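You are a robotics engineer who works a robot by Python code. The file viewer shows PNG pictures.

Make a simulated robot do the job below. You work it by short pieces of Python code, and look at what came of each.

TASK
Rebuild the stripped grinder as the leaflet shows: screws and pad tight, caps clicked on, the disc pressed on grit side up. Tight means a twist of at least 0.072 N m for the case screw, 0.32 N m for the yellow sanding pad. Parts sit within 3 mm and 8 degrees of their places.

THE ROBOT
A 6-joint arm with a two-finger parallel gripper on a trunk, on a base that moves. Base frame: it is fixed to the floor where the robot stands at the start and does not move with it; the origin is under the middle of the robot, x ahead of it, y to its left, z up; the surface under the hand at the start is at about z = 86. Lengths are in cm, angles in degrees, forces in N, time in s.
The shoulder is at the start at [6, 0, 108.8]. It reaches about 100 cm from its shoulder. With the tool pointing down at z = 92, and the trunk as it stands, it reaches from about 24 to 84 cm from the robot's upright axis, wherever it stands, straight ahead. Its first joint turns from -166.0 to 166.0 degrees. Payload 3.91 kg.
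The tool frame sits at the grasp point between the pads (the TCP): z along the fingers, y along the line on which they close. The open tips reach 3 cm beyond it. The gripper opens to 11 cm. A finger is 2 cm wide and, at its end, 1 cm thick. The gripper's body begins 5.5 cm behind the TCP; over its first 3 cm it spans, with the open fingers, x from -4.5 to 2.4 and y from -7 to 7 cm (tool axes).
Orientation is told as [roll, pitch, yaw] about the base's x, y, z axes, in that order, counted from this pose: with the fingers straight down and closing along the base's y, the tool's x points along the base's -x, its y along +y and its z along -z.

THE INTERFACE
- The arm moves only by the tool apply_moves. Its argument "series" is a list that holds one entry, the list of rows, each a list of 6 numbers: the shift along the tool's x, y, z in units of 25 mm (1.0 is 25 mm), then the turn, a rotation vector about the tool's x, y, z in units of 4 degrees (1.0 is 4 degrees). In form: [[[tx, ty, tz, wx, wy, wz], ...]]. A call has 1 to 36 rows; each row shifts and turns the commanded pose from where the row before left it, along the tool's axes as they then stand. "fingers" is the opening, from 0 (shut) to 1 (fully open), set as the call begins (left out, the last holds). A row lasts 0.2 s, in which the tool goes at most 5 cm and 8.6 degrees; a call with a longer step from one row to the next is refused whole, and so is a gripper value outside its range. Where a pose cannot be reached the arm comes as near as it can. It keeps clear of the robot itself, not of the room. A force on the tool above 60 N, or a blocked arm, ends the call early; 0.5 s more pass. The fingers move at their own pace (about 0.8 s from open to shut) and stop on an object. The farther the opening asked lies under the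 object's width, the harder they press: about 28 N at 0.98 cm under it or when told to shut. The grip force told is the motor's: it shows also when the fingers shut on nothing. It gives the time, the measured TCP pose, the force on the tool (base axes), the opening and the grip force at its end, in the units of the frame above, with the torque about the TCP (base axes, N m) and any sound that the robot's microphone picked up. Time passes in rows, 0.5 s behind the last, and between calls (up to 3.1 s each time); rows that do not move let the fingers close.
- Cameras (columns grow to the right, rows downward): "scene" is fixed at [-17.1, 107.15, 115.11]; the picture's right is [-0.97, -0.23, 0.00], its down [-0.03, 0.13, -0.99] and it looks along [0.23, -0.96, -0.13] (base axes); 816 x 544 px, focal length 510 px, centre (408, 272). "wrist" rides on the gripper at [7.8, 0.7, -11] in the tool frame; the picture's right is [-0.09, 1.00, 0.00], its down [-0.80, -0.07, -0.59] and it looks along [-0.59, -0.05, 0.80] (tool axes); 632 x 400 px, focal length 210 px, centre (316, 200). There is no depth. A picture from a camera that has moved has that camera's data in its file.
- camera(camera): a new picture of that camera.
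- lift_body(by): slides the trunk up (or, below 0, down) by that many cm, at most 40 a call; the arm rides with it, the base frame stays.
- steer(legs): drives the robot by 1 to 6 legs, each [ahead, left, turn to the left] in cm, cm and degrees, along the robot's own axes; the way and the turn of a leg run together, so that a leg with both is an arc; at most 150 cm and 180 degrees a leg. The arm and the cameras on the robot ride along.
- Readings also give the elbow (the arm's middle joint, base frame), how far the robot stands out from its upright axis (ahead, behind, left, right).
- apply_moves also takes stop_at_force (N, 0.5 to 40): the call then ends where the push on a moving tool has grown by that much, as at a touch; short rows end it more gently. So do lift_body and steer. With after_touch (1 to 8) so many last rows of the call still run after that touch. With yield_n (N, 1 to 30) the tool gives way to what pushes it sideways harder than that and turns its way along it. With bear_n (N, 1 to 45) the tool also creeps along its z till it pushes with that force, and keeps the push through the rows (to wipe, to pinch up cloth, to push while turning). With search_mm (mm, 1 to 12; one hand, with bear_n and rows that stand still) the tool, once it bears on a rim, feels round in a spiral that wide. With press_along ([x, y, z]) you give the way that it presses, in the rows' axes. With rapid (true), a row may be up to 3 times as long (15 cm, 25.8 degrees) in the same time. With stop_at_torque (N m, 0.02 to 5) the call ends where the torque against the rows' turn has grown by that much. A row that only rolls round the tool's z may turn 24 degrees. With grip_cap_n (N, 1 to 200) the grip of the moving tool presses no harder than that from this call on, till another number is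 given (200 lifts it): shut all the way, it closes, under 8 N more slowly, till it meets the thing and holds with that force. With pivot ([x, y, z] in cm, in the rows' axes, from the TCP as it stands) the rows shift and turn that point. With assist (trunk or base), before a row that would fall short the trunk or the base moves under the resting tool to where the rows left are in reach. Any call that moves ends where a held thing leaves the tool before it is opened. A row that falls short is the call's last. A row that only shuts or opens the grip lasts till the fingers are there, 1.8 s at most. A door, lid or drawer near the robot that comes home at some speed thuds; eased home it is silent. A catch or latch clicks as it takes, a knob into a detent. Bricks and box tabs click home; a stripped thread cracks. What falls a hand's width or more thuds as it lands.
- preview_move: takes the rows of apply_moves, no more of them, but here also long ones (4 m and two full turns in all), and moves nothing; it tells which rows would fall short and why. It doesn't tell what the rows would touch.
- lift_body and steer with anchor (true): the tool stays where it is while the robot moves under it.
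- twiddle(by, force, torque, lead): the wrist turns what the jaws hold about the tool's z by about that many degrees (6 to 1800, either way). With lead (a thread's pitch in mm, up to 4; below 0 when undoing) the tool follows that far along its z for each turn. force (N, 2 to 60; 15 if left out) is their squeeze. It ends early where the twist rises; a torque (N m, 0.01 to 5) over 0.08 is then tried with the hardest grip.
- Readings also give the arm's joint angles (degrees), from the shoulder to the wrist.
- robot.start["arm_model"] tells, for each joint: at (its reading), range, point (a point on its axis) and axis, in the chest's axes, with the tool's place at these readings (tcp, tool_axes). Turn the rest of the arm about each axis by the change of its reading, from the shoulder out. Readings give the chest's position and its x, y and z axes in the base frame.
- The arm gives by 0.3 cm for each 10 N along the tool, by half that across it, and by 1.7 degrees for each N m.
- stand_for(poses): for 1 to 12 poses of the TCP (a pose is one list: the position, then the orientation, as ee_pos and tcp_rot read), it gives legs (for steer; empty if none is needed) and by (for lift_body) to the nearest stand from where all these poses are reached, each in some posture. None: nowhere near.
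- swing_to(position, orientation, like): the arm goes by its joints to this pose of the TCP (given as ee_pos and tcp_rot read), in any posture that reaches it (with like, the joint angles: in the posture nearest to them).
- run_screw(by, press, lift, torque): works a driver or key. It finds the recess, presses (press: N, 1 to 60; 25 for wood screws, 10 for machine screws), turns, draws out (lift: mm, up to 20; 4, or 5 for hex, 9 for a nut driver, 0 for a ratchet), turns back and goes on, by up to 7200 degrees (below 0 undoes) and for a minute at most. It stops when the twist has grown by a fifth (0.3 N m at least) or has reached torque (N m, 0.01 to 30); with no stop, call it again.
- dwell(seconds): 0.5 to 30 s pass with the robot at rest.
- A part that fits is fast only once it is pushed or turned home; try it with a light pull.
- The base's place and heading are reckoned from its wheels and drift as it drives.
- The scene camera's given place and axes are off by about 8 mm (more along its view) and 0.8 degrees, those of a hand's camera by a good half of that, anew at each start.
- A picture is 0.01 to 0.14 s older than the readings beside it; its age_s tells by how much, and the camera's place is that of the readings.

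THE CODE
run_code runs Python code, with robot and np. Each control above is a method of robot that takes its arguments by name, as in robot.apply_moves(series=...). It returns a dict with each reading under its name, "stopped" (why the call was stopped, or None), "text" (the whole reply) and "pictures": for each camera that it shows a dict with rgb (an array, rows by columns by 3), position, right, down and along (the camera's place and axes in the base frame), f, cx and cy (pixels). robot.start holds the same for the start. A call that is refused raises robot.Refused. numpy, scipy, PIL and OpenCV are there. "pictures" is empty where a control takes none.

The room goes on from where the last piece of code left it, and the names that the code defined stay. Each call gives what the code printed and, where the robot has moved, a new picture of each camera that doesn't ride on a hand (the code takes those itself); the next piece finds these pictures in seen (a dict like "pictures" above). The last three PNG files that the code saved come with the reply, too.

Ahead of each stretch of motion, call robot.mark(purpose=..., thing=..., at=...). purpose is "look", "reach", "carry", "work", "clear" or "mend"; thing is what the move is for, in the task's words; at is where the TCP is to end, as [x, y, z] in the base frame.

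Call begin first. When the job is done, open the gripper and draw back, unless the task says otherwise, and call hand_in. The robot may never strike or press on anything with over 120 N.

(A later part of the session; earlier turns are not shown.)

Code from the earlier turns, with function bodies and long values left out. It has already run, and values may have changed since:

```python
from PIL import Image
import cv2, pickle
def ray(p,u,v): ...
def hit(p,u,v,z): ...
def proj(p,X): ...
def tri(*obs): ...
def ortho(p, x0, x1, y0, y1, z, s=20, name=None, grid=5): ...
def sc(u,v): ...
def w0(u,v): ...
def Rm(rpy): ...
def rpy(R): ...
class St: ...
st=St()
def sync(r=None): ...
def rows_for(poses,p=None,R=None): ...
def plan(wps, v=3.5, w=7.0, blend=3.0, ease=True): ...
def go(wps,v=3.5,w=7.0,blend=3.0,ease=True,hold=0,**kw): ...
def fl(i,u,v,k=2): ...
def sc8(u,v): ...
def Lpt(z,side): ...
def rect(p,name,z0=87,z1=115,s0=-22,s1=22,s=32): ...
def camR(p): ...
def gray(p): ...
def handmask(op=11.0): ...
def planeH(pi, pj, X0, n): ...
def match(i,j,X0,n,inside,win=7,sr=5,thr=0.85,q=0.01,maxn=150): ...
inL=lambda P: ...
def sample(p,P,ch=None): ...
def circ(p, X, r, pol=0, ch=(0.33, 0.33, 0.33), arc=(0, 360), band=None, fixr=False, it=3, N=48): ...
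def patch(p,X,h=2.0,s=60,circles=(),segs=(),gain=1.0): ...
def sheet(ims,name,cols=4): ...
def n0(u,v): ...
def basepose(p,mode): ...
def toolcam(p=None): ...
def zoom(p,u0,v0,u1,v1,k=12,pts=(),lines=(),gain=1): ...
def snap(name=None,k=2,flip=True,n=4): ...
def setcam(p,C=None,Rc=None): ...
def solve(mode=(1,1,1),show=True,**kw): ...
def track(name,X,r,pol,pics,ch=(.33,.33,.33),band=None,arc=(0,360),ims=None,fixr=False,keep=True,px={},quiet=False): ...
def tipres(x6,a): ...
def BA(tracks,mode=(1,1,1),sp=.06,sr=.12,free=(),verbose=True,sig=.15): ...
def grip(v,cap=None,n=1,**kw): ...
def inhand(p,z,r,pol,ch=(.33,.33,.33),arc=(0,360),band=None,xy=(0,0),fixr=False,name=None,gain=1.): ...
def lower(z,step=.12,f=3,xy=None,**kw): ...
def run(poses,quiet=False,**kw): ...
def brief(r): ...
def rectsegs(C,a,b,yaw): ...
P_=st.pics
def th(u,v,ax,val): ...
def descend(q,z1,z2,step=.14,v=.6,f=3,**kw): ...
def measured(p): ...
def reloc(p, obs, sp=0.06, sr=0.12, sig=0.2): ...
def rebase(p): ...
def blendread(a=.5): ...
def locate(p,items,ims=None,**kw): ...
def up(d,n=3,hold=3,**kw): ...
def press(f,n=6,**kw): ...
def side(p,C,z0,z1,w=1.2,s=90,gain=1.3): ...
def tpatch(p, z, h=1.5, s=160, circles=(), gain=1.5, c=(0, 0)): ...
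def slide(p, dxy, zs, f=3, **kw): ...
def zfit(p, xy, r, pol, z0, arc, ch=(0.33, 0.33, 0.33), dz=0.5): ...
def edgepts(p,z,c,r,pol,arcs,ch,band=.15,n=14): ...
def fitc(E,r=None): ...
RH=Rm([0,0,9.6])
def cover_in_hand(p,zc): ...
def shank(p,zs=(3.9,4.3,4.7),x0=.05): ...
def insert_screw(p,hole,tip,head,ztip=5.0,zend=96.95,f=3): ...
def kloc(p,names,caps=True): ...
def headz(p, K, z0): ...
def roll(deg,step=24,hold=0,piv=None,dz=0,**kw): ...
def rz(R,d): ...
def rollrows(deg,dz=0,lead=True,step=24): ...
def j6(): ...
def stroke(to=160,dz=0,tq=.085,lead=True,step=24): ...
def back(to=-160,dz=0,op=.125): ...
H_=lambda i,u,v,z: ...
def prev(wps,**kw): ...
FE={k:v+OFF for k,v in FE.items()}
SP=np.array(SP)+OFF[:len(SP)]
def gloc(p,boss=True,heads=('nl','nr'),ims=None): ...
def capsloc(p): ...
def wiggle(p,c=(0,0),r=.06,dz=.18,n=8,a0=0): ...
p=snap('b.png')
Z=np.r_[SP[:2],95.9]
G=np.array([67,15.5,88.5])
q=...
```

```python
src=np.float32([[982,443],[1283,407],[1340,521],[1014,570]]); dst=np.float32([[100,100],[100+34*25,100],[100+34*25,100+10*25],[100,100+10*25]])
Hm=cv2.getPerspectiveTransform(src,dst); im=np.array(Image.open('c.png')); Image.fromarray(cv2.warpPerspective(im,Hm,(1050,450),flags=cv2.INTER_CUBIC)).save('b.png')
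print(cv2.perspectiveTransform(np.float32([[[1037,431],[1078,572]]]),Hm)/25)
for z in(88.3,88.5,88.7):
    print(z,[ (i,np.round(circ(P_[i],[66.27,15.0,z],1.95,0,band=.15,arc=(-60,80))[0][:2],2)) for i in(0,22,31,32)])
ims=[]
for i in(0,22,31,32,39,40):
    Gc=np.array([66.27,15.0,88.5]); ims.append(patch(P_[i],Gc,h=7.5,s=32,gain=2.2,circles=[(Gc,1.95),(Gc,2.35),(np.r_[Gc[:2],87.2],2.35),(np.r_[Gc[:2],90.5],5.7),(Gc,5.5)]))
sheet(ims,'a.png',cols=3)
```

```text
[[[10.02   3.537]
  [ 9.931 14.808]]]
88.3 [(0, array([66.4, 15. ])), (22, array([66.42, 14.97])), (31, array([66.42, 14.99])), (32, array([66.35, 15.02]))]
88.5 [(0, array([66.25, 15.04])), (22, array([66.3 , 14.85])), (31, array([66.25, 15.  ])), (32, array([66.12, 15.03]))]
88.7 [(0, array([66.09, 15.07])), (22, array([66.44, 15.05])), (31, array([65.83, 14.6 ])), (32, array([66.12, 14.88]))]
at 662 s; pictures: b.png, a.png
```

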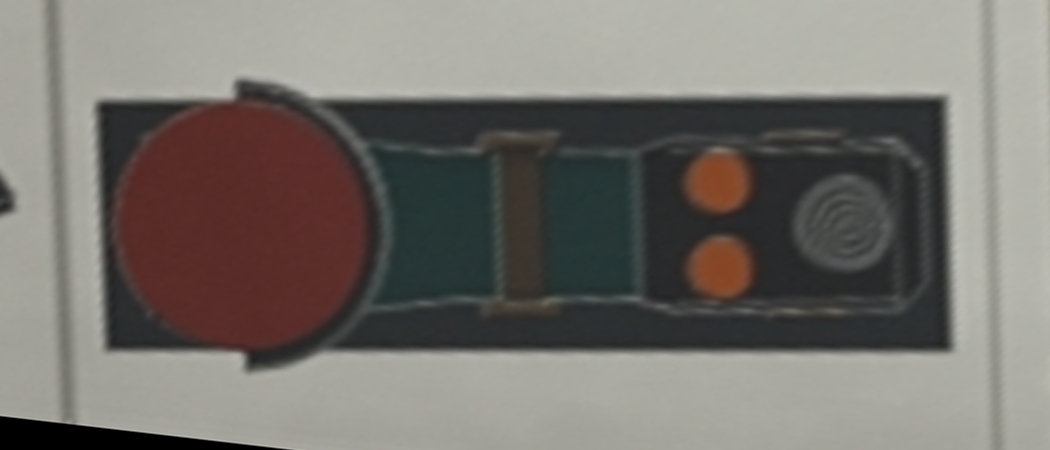

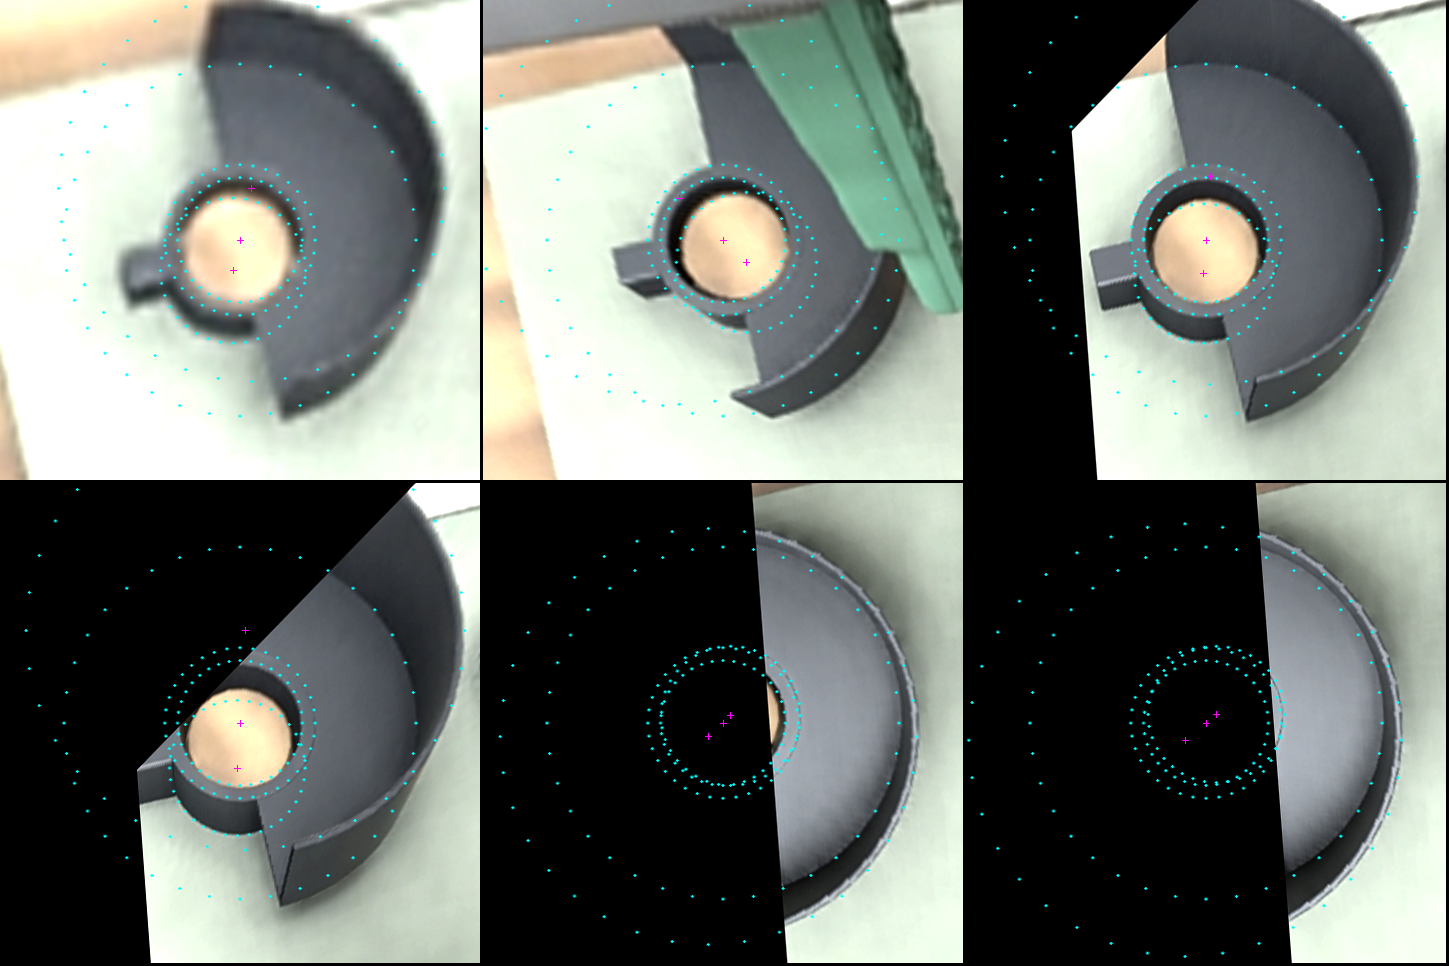

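```python
p=P_[107]; rebase(p); q=st.p.copy()
W=np.array([67.44,9.91]); RW=Rm([0,0,13.4])
robot.mark(purpose='reach',thing='guard',at=[W[0],W[1],91.7])
go([([q[0],q[1],103],RH),([63,4,101],RW),([W[0],W[1],97.5],RW),([W[0],W[1],94.6],RW)],v=4,blend=2,fingers=.31)
p=snap('b.png')
Gc=np.array([66.18,15.37,88.4])
C,rr,res=circ(p,Gc,2.35,1,band=.3,arc=(40,190)); print(C,rr,res)
Image.fromarray(patch(p,C,h=7.5,s=50,gain=2.2,circles=[(C,1.95),(C,2.35),(np.r_[C[:2],90.4],5.7),(np.r_[C[:2],90.4],5.5)])).save('a.png')
```

```text
t=665.4 | ee_pos=[67.37, 9.92, 94.54] | tcp_rot=[0.2, -0.1, 13.3] | wrist_force=[-1.4, 0.7, 0.1] | ft_torque=[0.0, 0.02, -0.04] | opening=3.44 | grasp_force=0.1
    cmd [67.44  9.91 94.6 ] [ 0.   0.  13.4]
pic 108
[66.436 15.09  88.4  ] 2.4022996995697348 0.0059240176564719395
at 665 s; pictures: scene, b.png, a.png
```

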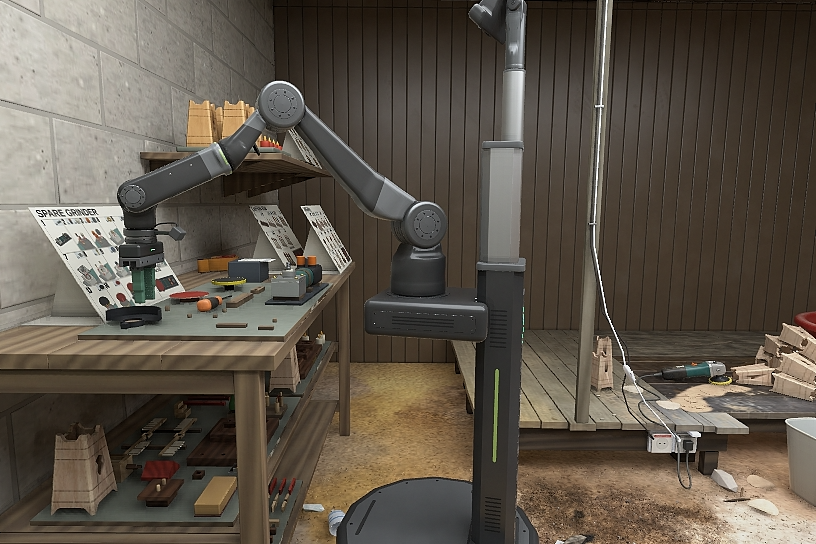

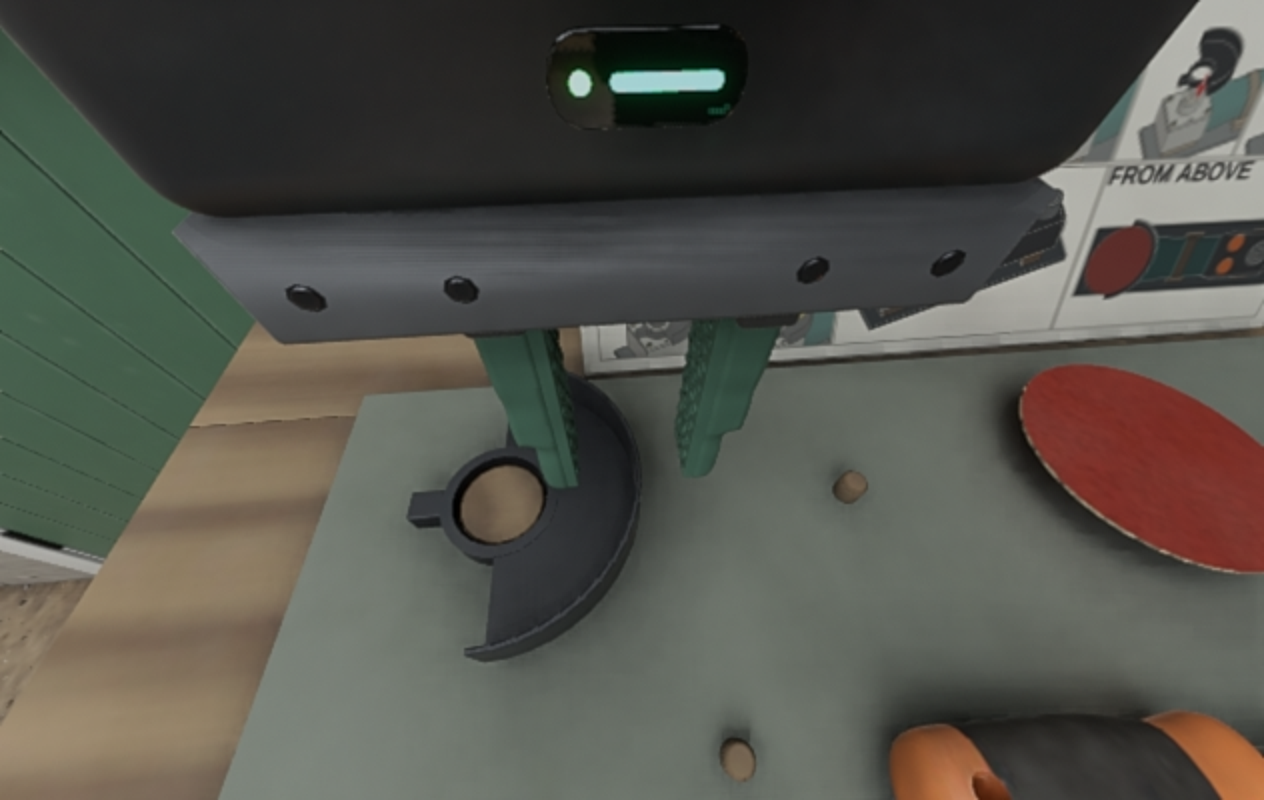

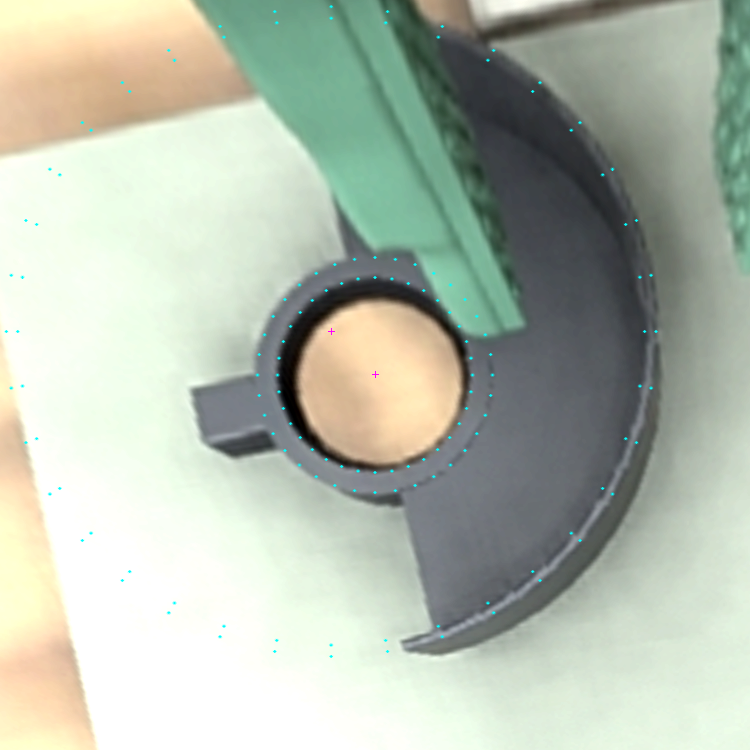

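```python
o=p['tR'].T@(C-p['tp']); print(o)
r=slide(p,(o[0],o[1]-5.56),[93.8,92.9,92.2,91.8,91.7,91.7],f=4,fingers=.2)
r=grip(0)
q=st.p.copy(); Rq=st.R.copy()
T_=np.r_[SP[:2],0]-RH@np.array([0,5.56,0])
robot.mark(purpose='carry',thing='guard',at=[T_[0],T_[1],98.4])
r=run([(q+[0,0,d],Rq) for d in(.25,.7,1.4,2.3)],stop_at_force=8)
p=snap('b.png')
gb=inhand(p,3.3,2.38,1,band=.25,arc=(30,180),xy=(0,5.56))
```

```text
[-0.251  5.258  6.129]
t=667.4 | ee_pos=[67.88, 9.73, 91.73] | tcp_rot=[0.1, 0.0, 13.3] | wrist_force=[-0.6, 0.3, -0.6] | ft_torque=[-0.01, 0.02, -0.04] | opening=2.22 | grasp_force=0.1
    cmd [67.716  9.671 91.7  ] [ 0.072 -0.025 13.324]
t=668.4 | ee_pos=[67.9, 9.7, 91.73] | tcp_rot=[0.1, 0.0, 13.3] | wrist_force=[0.2, -0.8, 0.4] | ft_torque=[0.03, 0.02, 0.0] | opening=0.4 | grasp_force=27.7
    mean force: [-0.03, -0.18, 0.07]
t=669.9 | ee_pos=[67.69, 9.65, 93.97] | tcp_rot=[-0.1, 0.1, 13.2] | wrist_force=[-0.3, -0.3, -1.4] | ft_torque=[-0.01, 0.0, -0.02] | opening=0.4 | grasp_force=28.1
    cmd [67.716  9.671 94.   ] [ 0.072 -0.025 13.324]
pic 109
in hand [0.068 5.514 3.3  ] r 2.364 res 0.004
at 670 s; pictures: scene, b.png
```

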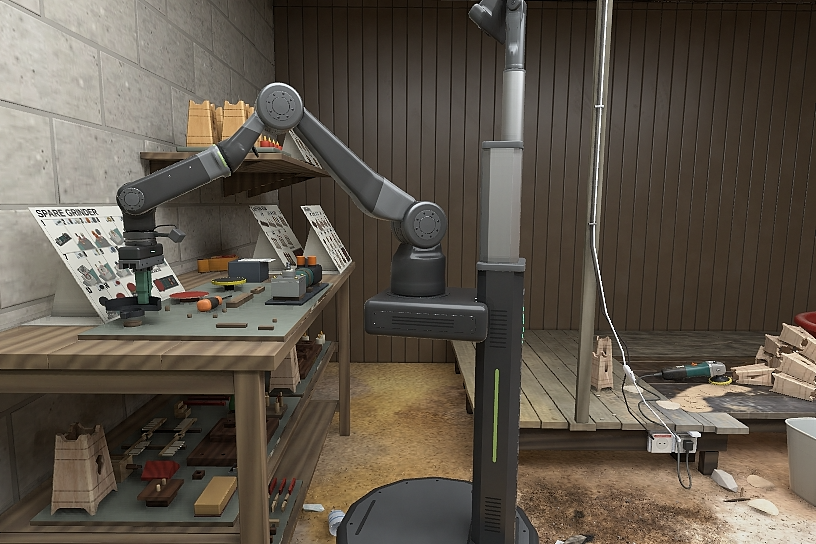

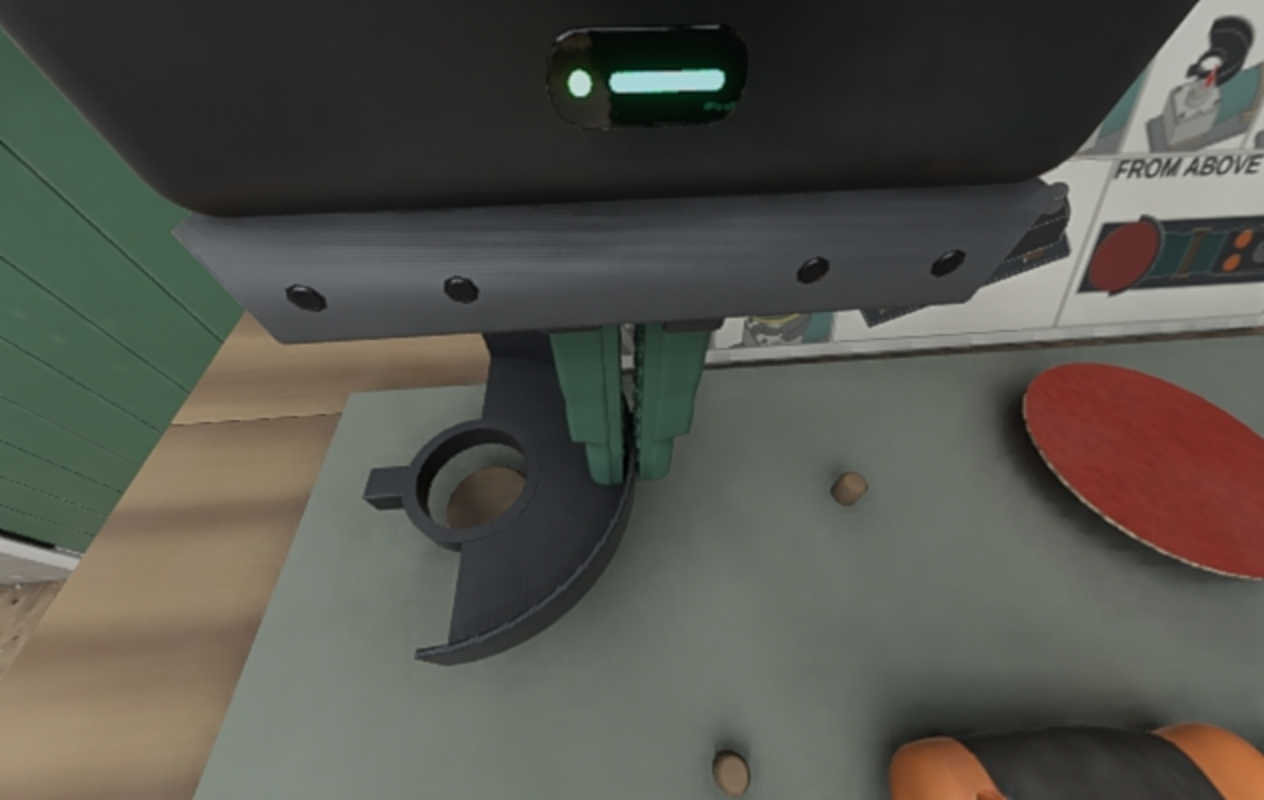

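```python
for z in(3.2,3.3,3.4,3.5):
    a=inhand(p,z,2.36,1,band=.15,arc=(20,190),xy=(.068-(z-3.3)*.53,5.514+(z-3.3)*.35))
    a2=inhand(p,z,1.95,-1,band=.12,arc=(150,330),xy=(.068-(z-3.3)*.53,5.514+(z-3.3)*.35))
g=np.array([.068,5.514,3.3])
im=tpatch(p,3.3,h=7,s=60,c=(1,3.5),gain=2.2,circles=[(g,2.36),(g,1.95),(g+[0,0,1.2],1.95),(g+[0,0,1.2],2.36),(g-[0,0,2],5.6),(g,5.5)])
Image.fromarray(im).save('a.png')
```

```text
in hand [0.125 5.46  3.2  ] r 2.358 res 0.006
in hand [0.017 5.517 3.2  ] r 1.991 res 0.009
in hand [0.072 5.497 3.3  ] r 2.375 res 0.006
in hand [-0.037  5.553  3.3  ] r 2.006 res 0.01
in hand [0.019 5.531 3.4  ] r 2.395 res 0.006
in hand [-0.091  5.591  3.4  ] r 2.022 res 0.007
in hand [-0.034  5.568  3.5  ] r 2.411 res 0.006
in hand [0.074 5.571 3.5  ] r 1.867 res 0.006
at 670 s; pictures: a.png
```

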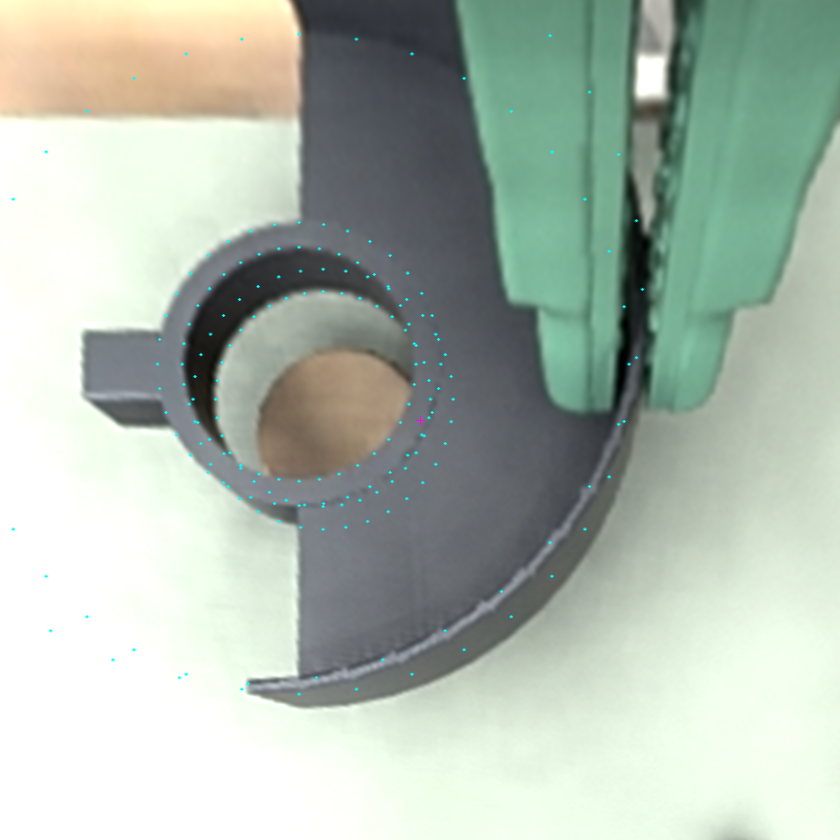

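```python
g=np.array([.06,5.51,3.3])
T_=np.r_[SP[:2],0]-RH@np.array([g[0],g[1],0]); q=st.p.copy()
go([([q[0]-1,q[1]-1,99],Rq),([52,-15,104.5],RH),([T_[0],T_[1],104.5],RH),([T_[0],T_[1],100.55],RH)],v=3.5,blend=2)
p=snap('b.png')
locate(p,[(n,1.24,-1,dict(ch=(.3,1,0))) for n in('capF','capN')]+[('Hnl',.425,1,dict(ch=(-.5,-.5,1),band=.15))])
a=inhand(p,3.3,2.37,1,band=.15,arc=(20,190),xy=g[:2])
s=p['tR'].T@(np.r_[SP[:2],95.47]-p['tp']); print('boss',s)
gw=p['tp']+p['tR']@g
Image.fromarray(patch(p,FE['bossT'],h=5,s=80,gain=1.8,circles=[(FE['bossT'],1.9),(np.r_[SP[:2],95.87],1.28),(np.r_[SP[:2],97.86],.5),(gw,2.36),(gw,1.95),(FE['Hnl'],.425),(FE['Hfl'],.425)])).save('a.png')
```

```text
t=674.1 | ee_pos=[46.87, -24.07, 100.62] | tcp_rot=[0.0, 0.5, 10.0] | wrist_force=[-0.3, -0.1, -1.8] | ft_torque=[-0.04, -0.02, -0.01] | opening=0.4 | grasp_force=28.0
    cmd [ 46.916 -23.904 100.55 ] [0.  0.  9.6]
pic 110
  capF [-0.161  0.072  0.   ] 1.234 0.007
  capN [-0.14   0.083  0.   ] 1.242 0.006
  Hnl [-0.083 -0.013  0.   ] 0.419 0.015
reloc [ 46.995 -24.041 100.629] [-0.017  0.354  9.904] shift [ 0.085  0.015  0.055 -0.017 -0.023  0.019] res [ 0.   0.3 -0.1  0.1  0.1  0.2]
in hand [0.082 5.482 3.3  ] r 2.374 res 0.005
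boss [0.054 5.66  5.158]
at 674 s; pictures: scene, b.png, a.png
```

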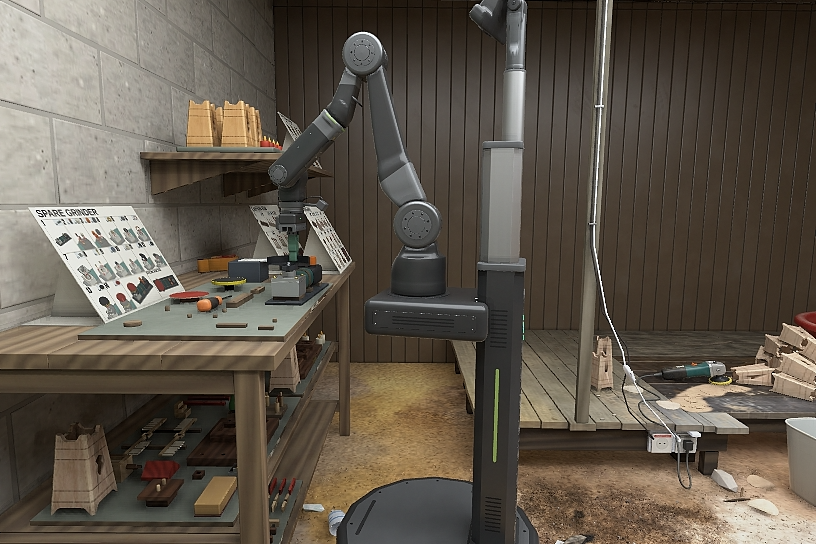

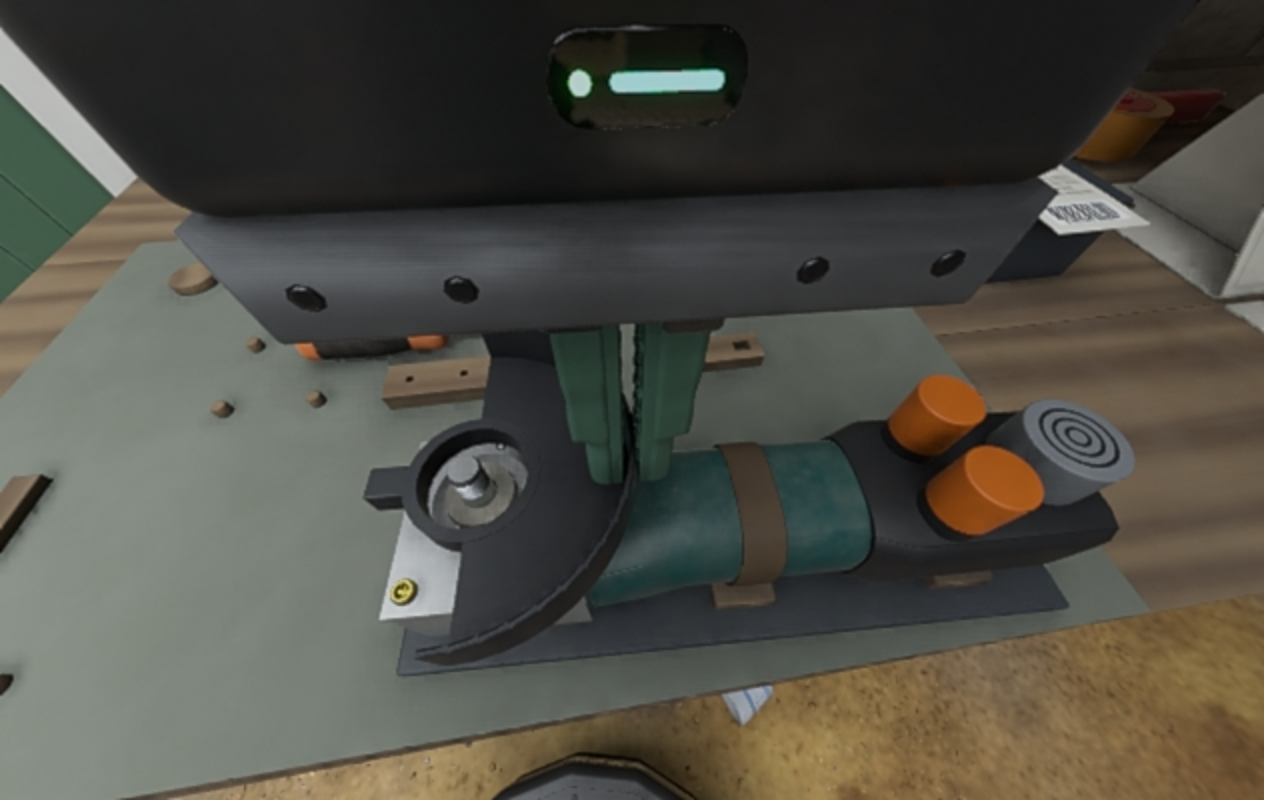

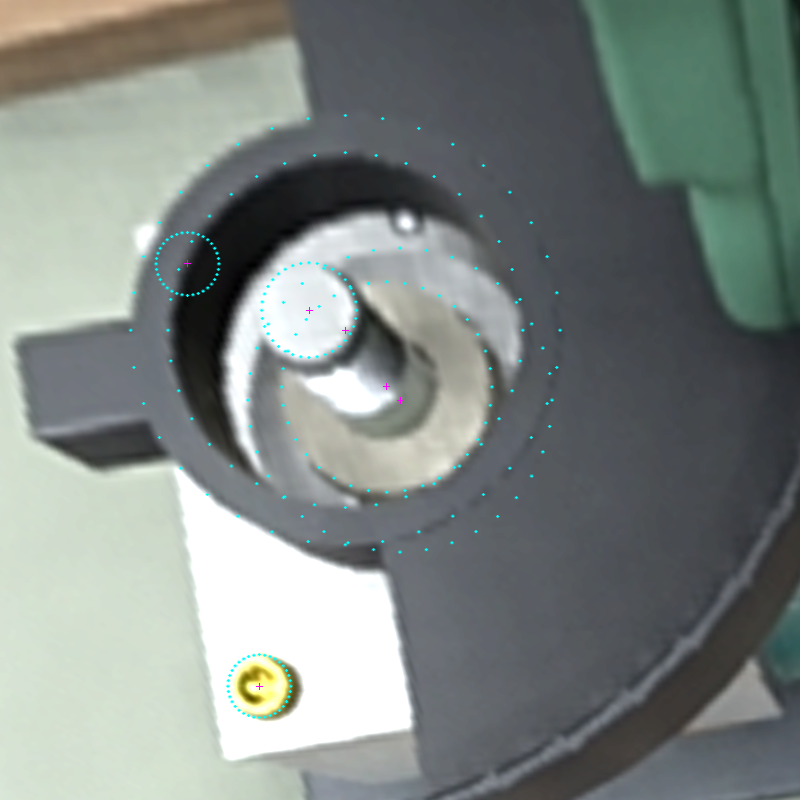

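```python
zs=[100.5,100.3,100.15]+list(np.arange(100.0,98.2,-.15))+[98.2,98.2]
r=slide(p,(-.01,.185),zs,f=4)
p=snap('b.png')
locate(p,[(n,1.24,-1,dict(ch=(.3,1,0))) for n in('capF','capN')]+[('Hnl',.425,1,dict(ch=(-.5,-.5,1),band=.15))])
a=inhand(p,3.3,2.37,1,band=.15,arc=(20,190),xy=g[:2])
s=p['tR'].T@(np.r_[SP[:2],95.47]-p['tp']); print('boss',s)
gw=p['tp']+p['tR']@g
Image.fromarray(patch(p,FE['bossT'],h=5,s=80,gain=1.8,circles=[(FE['bossT'],1.9),(np.r_[SP[:2],95.87],1.28),(np.r_[SP[:2],97.86],.5),(gw,2.36),(gw,1.95),(FE['Hnl'],.425),(FE['Hfl'],.425)])).save('a.png')
```

```text
t=675.7 | ee_pos=[46.98, -23.81, 100.14] | tcp_rot=[0.0, -0.1, 9.9] | wrist_force=[-0.4, -0.3, 0.3] | ft_torque=[-0.04, 0.02, -0.02] | opening=0.4 | grasp_force=27.8
    stopped in row 6: the force on the tool changed by as much as was asked; the commanded pose now lies on the row's line, as far along as the tool got
    cmd [ 46.973 -23.857 100.14 ] [-0.017  0.354  9.904]
pic 111
  capF [-0.119 -0.006  0.   ] 1.236 0.011
  capN [-0.094 -0.013  0.   ] 1.245 0.006
  Hnl [-0.084 -0.083  0.   ] 0.42 0.012
reloc [ 47.006 -23.803 100.161] [ 0.035 -0.003  9.895] shift [ 0.072  0.048  0.05   0.007 -0.016  0.016] res [0.  0.3 0.  0.1 0.3 0.3]
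in hand [0.065 5.492 3.3  ] r 2.387 res 0.007
boss [0.138 5.424 4.694]
at 676 s; pictures: scene, b.png, a.png
```

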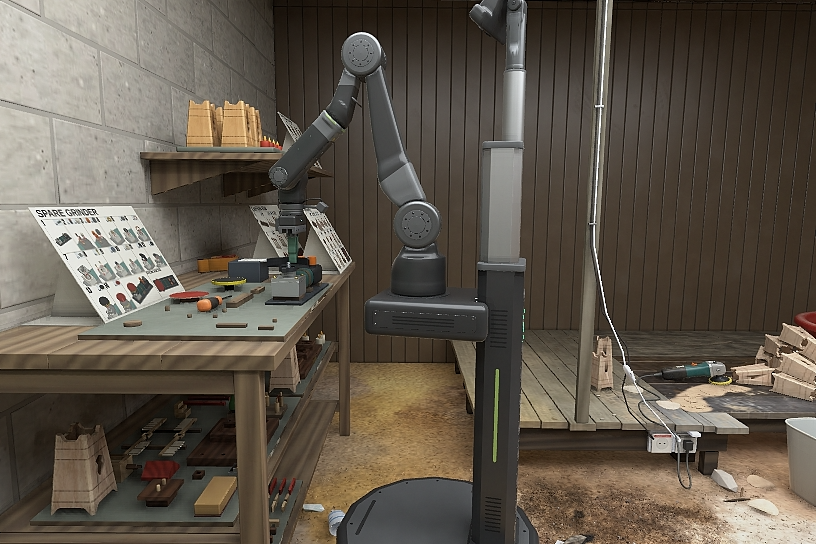

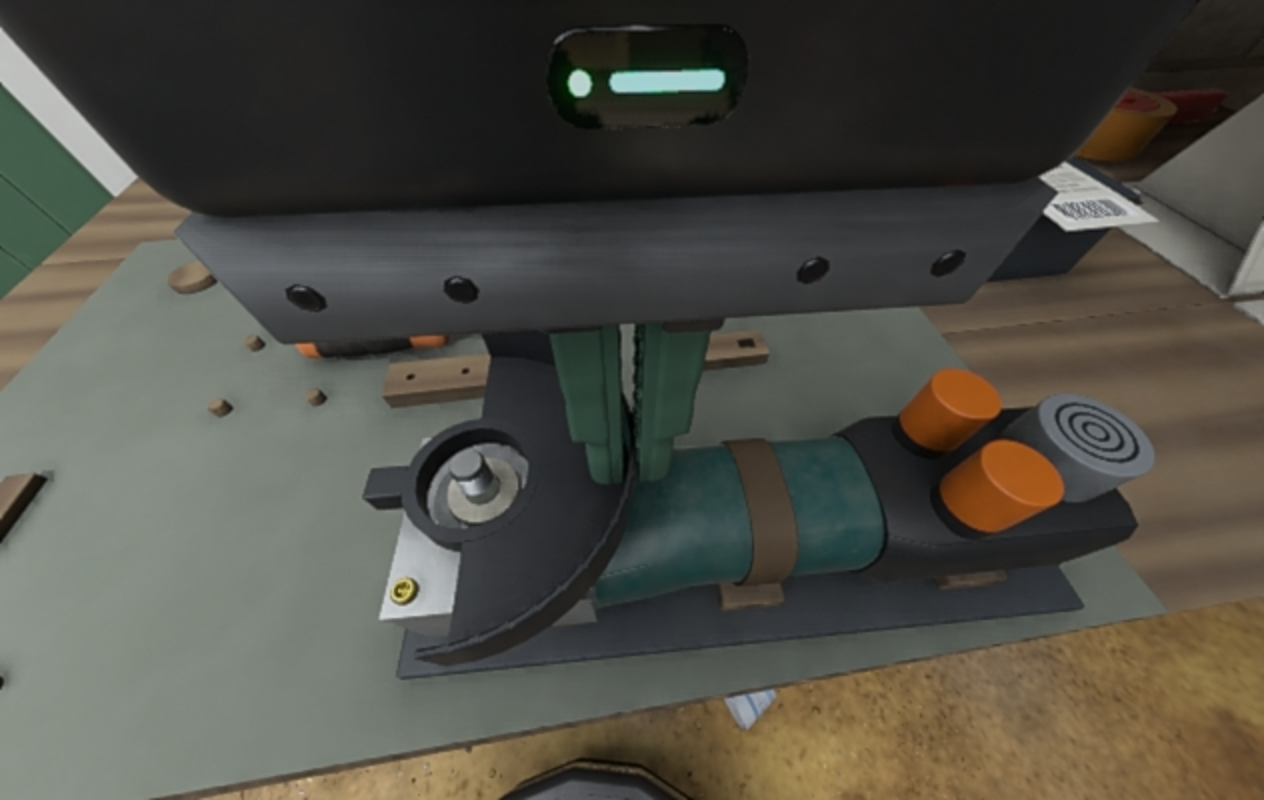

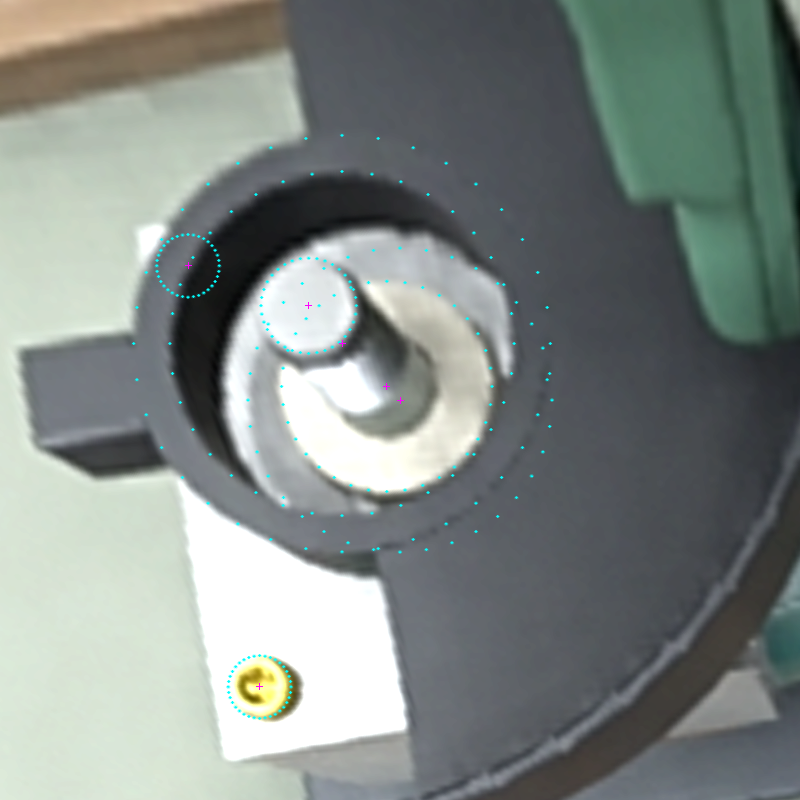

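```python
zs=[100.25,100.25]+list(np.arange(100.12,98.3,-.14))+[98.3,98.3]
r=slide(p,(.085,-.045),zs,f=3.5)
def gcheck():
    global p
    p=snap('b.png')
    locate(p,[(n,1.24,-1,dict(ch=(.3,1,0))) for n in('capF','capN')]+[('Hnl',.425,1,dict(ch=(-.5,-.5,1),band=.15))])
    a=inhand(p,3.3,2.37,1,band=.15,arc=(20,190),xy=g[:2])
    s=p['tR'].T@(np.r_[SP[:2],95.47]-p['tp']); print('boss',s)
    gw=p['tp']+p['tR']@g
    Image.fromarray(patch(p,FE['bossT'],h=5,s=80,gain=1.8,circles=[(FE['bossT'],1.9),(np.r_[SP[:2],95.87],1.28),(np.r_[SP[:2],97.86],.5),(gw,2.36),(gw,1.95),(FE['Hnl'],.425),(FE['Hfl'],.425)])).save('a.png')
gcheck()
```

```text
t=677.3 | ee_pos=[46.84, -23.92, 100.16] | tcp_rot=[0.0, -0.1, 9.9] | wrist_force=[-1.2, -0.1, -0.9] | ft_torque=[0.01, 0.03, 0.03] | opening=0.4 | grasp_force=28.4
    stopped in row 5: the force on the tool changed by as much as was asked; the commanded pose now lies on the row's line, as far along as the tool got
    cmd [ 46.93  -23.862 100.16 ] [ 0.035 -0.003  9.895]
pic 112
  capF [-0.118 -0.006  0.   ] 1.238 0.011
  capN [-0.107 -0.009  0.   ] 1.245 0.009
  Hnl [-0.1   -0.038  0.   ] 0.423 0.016
reloc [ 46.935 -23.854 100.181] [ 0.015 -0.11   9.897] shift [ 0.107  0.031  0.019  0.005 -0.024  0.018] res [0.1 0.2 0.1 0.1 0.  0.3]
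in hand [0.068 5.478 3.3  ] r 2.391 res 0.005
boss [0.068 5.463 4.712]
at 677 s; pictures: scene, b.png, a.png
```

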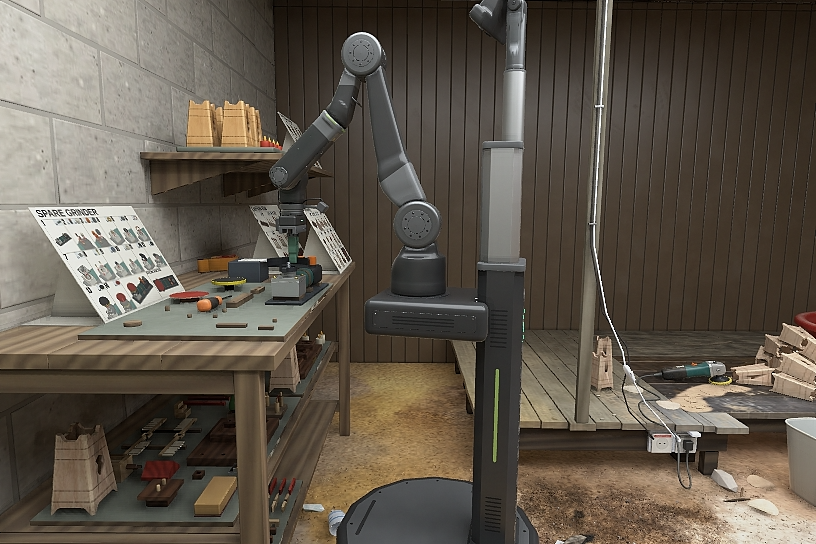

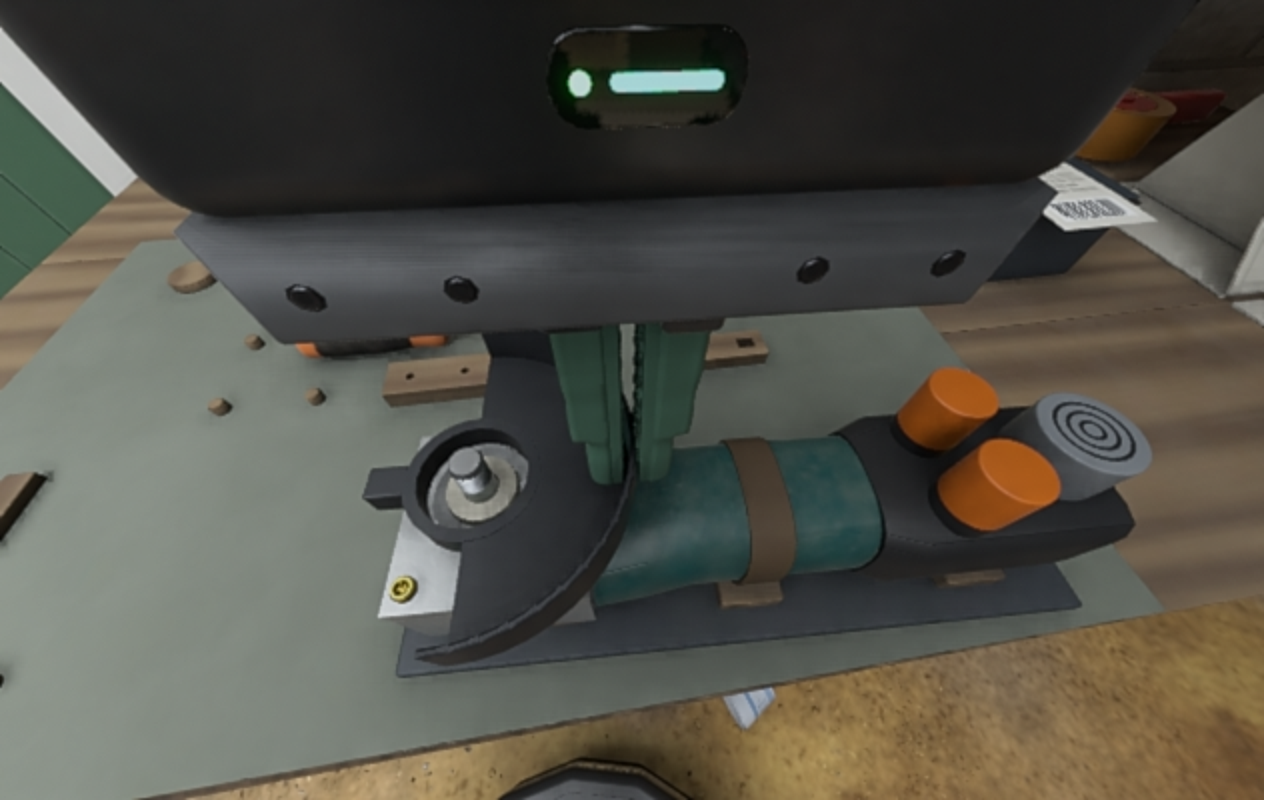

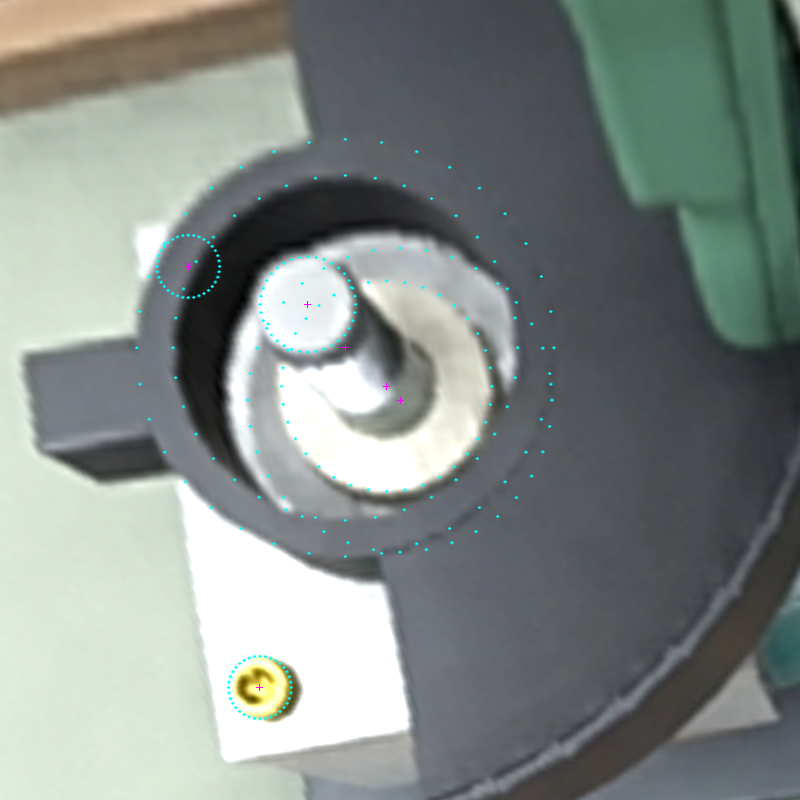

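```python
for zc in(95.47,95.55,95.65):
    Cc,rc,res=circ(p,np.r_[SP[:2]+[.12,.15],zc],1.97,-1,band=.2,arc=(-65,125)); print('collar bottom',zc,Cc[:2]-SP[:2],rc,res)
Cb,rb,res=circ(p,FE['bossT'],1.9,1,band=.1,arc=(60,135),fixr=True); print('boss',Cb[:2]-SP[:2],rb,res)
Cs,rs,res=circ(p,np.r_[SP[:2],95.87],1.28,-1,band=.15,arc=(100,350)); print('spacer',Cs[:2]-SP[:2],rs,res)
Cc,rc,res=circ(p,np.r_[SP[:2]+[.12,.15],95.5],1.97,-1,band=.2,arc=(-65,125))
Image.fromarray(patch(p,FE['bossT'],h=2.8,s=150,gain=1.3,circles=[(FE['bossT'],1.9),(Cc,rc)])).save('a.png')
```

```text
collar bottom 95.47 [0.143 0.227] 1.9358902272217378 0.008628565199200126
collar bottom 95.55 [0.108 0.195] 1.9242678128336752 0.008632606023532904
collar bottom 95.65 [0.066 0.153] 1.9115480014901154 0.009678113200998251
boss [-0.018  0.009] 1.9 0.012017767235915184
spacer [-0.018  0.024] 1.2743658380194665 0.007129243181422051
at 677 s; pictures: a.png
```

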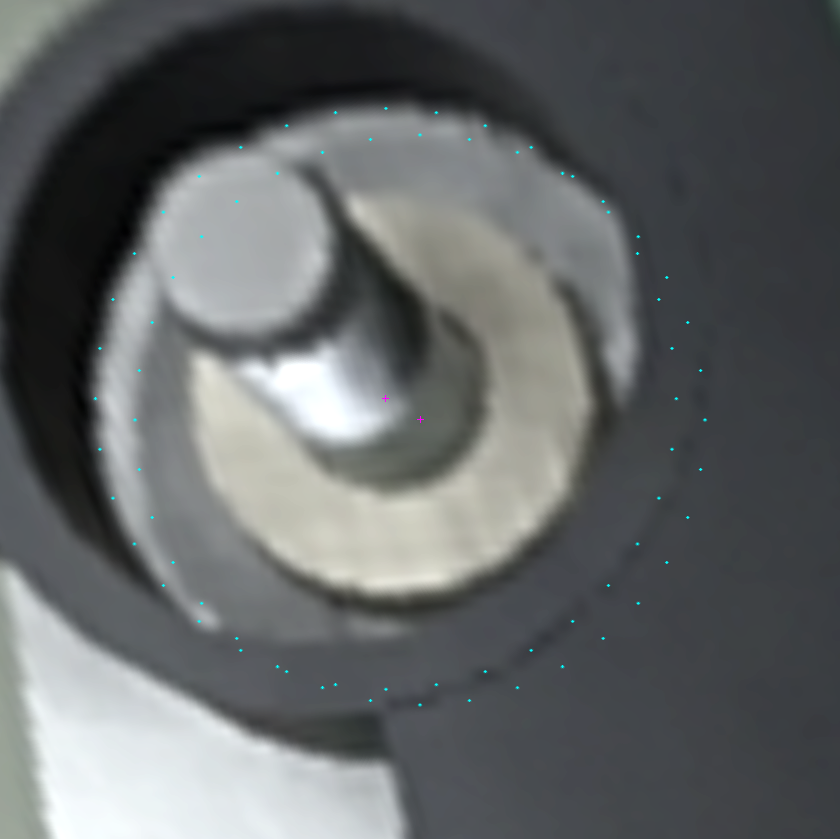

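```python
zs=[100.26,100.26]+list(np.arange(100.12,98.3,-.14))+[98.3,98.3]
r=slide(p,(.15,-.145),zs,f=3.5)
gcheck()
```

```text
t=680.9 | ee_pos=[46.67, -23.93, 98.46] | tcp_rot=[0.0, -0.1, 9.9] | wrist_force=[0.0, 0.8, -1.8] | ft_torque=[-0.05, -0.02, -0.03] | opening=0.4 | grasp_force=28.0
    stopped in row 16: the force on the tool changed by as much as was asked; the commanded pose now lies on the row's line, as far along as the tool got
    cmd [ 46.812 -24.022  98.46 ] [ 0.015 -0.11   9.897]
pic 113
  capF [-0.22   0.146  0.   ] 1.228 0.011
  capN [-0.182  0.152  0.   ] 1.235 0.007
  Hnl [-0.119 -0.034  0.   ] 0.407 0.014
reloc [ 46.801 -24.034  98.565] [-0.049 -0.117  9.909] shift [ 0.118 -0.02   0.099 -0.054 -0.023  0.012] res [-0.1  0.3 -0.2  0.2  0.   0.3]
in hand [0.044 5.41  3.3  ] r 2.451 res 0.005
boss [-0.099  5.621  3.09 ]
at 681 s; pictures: scene, b.png, a.png
```

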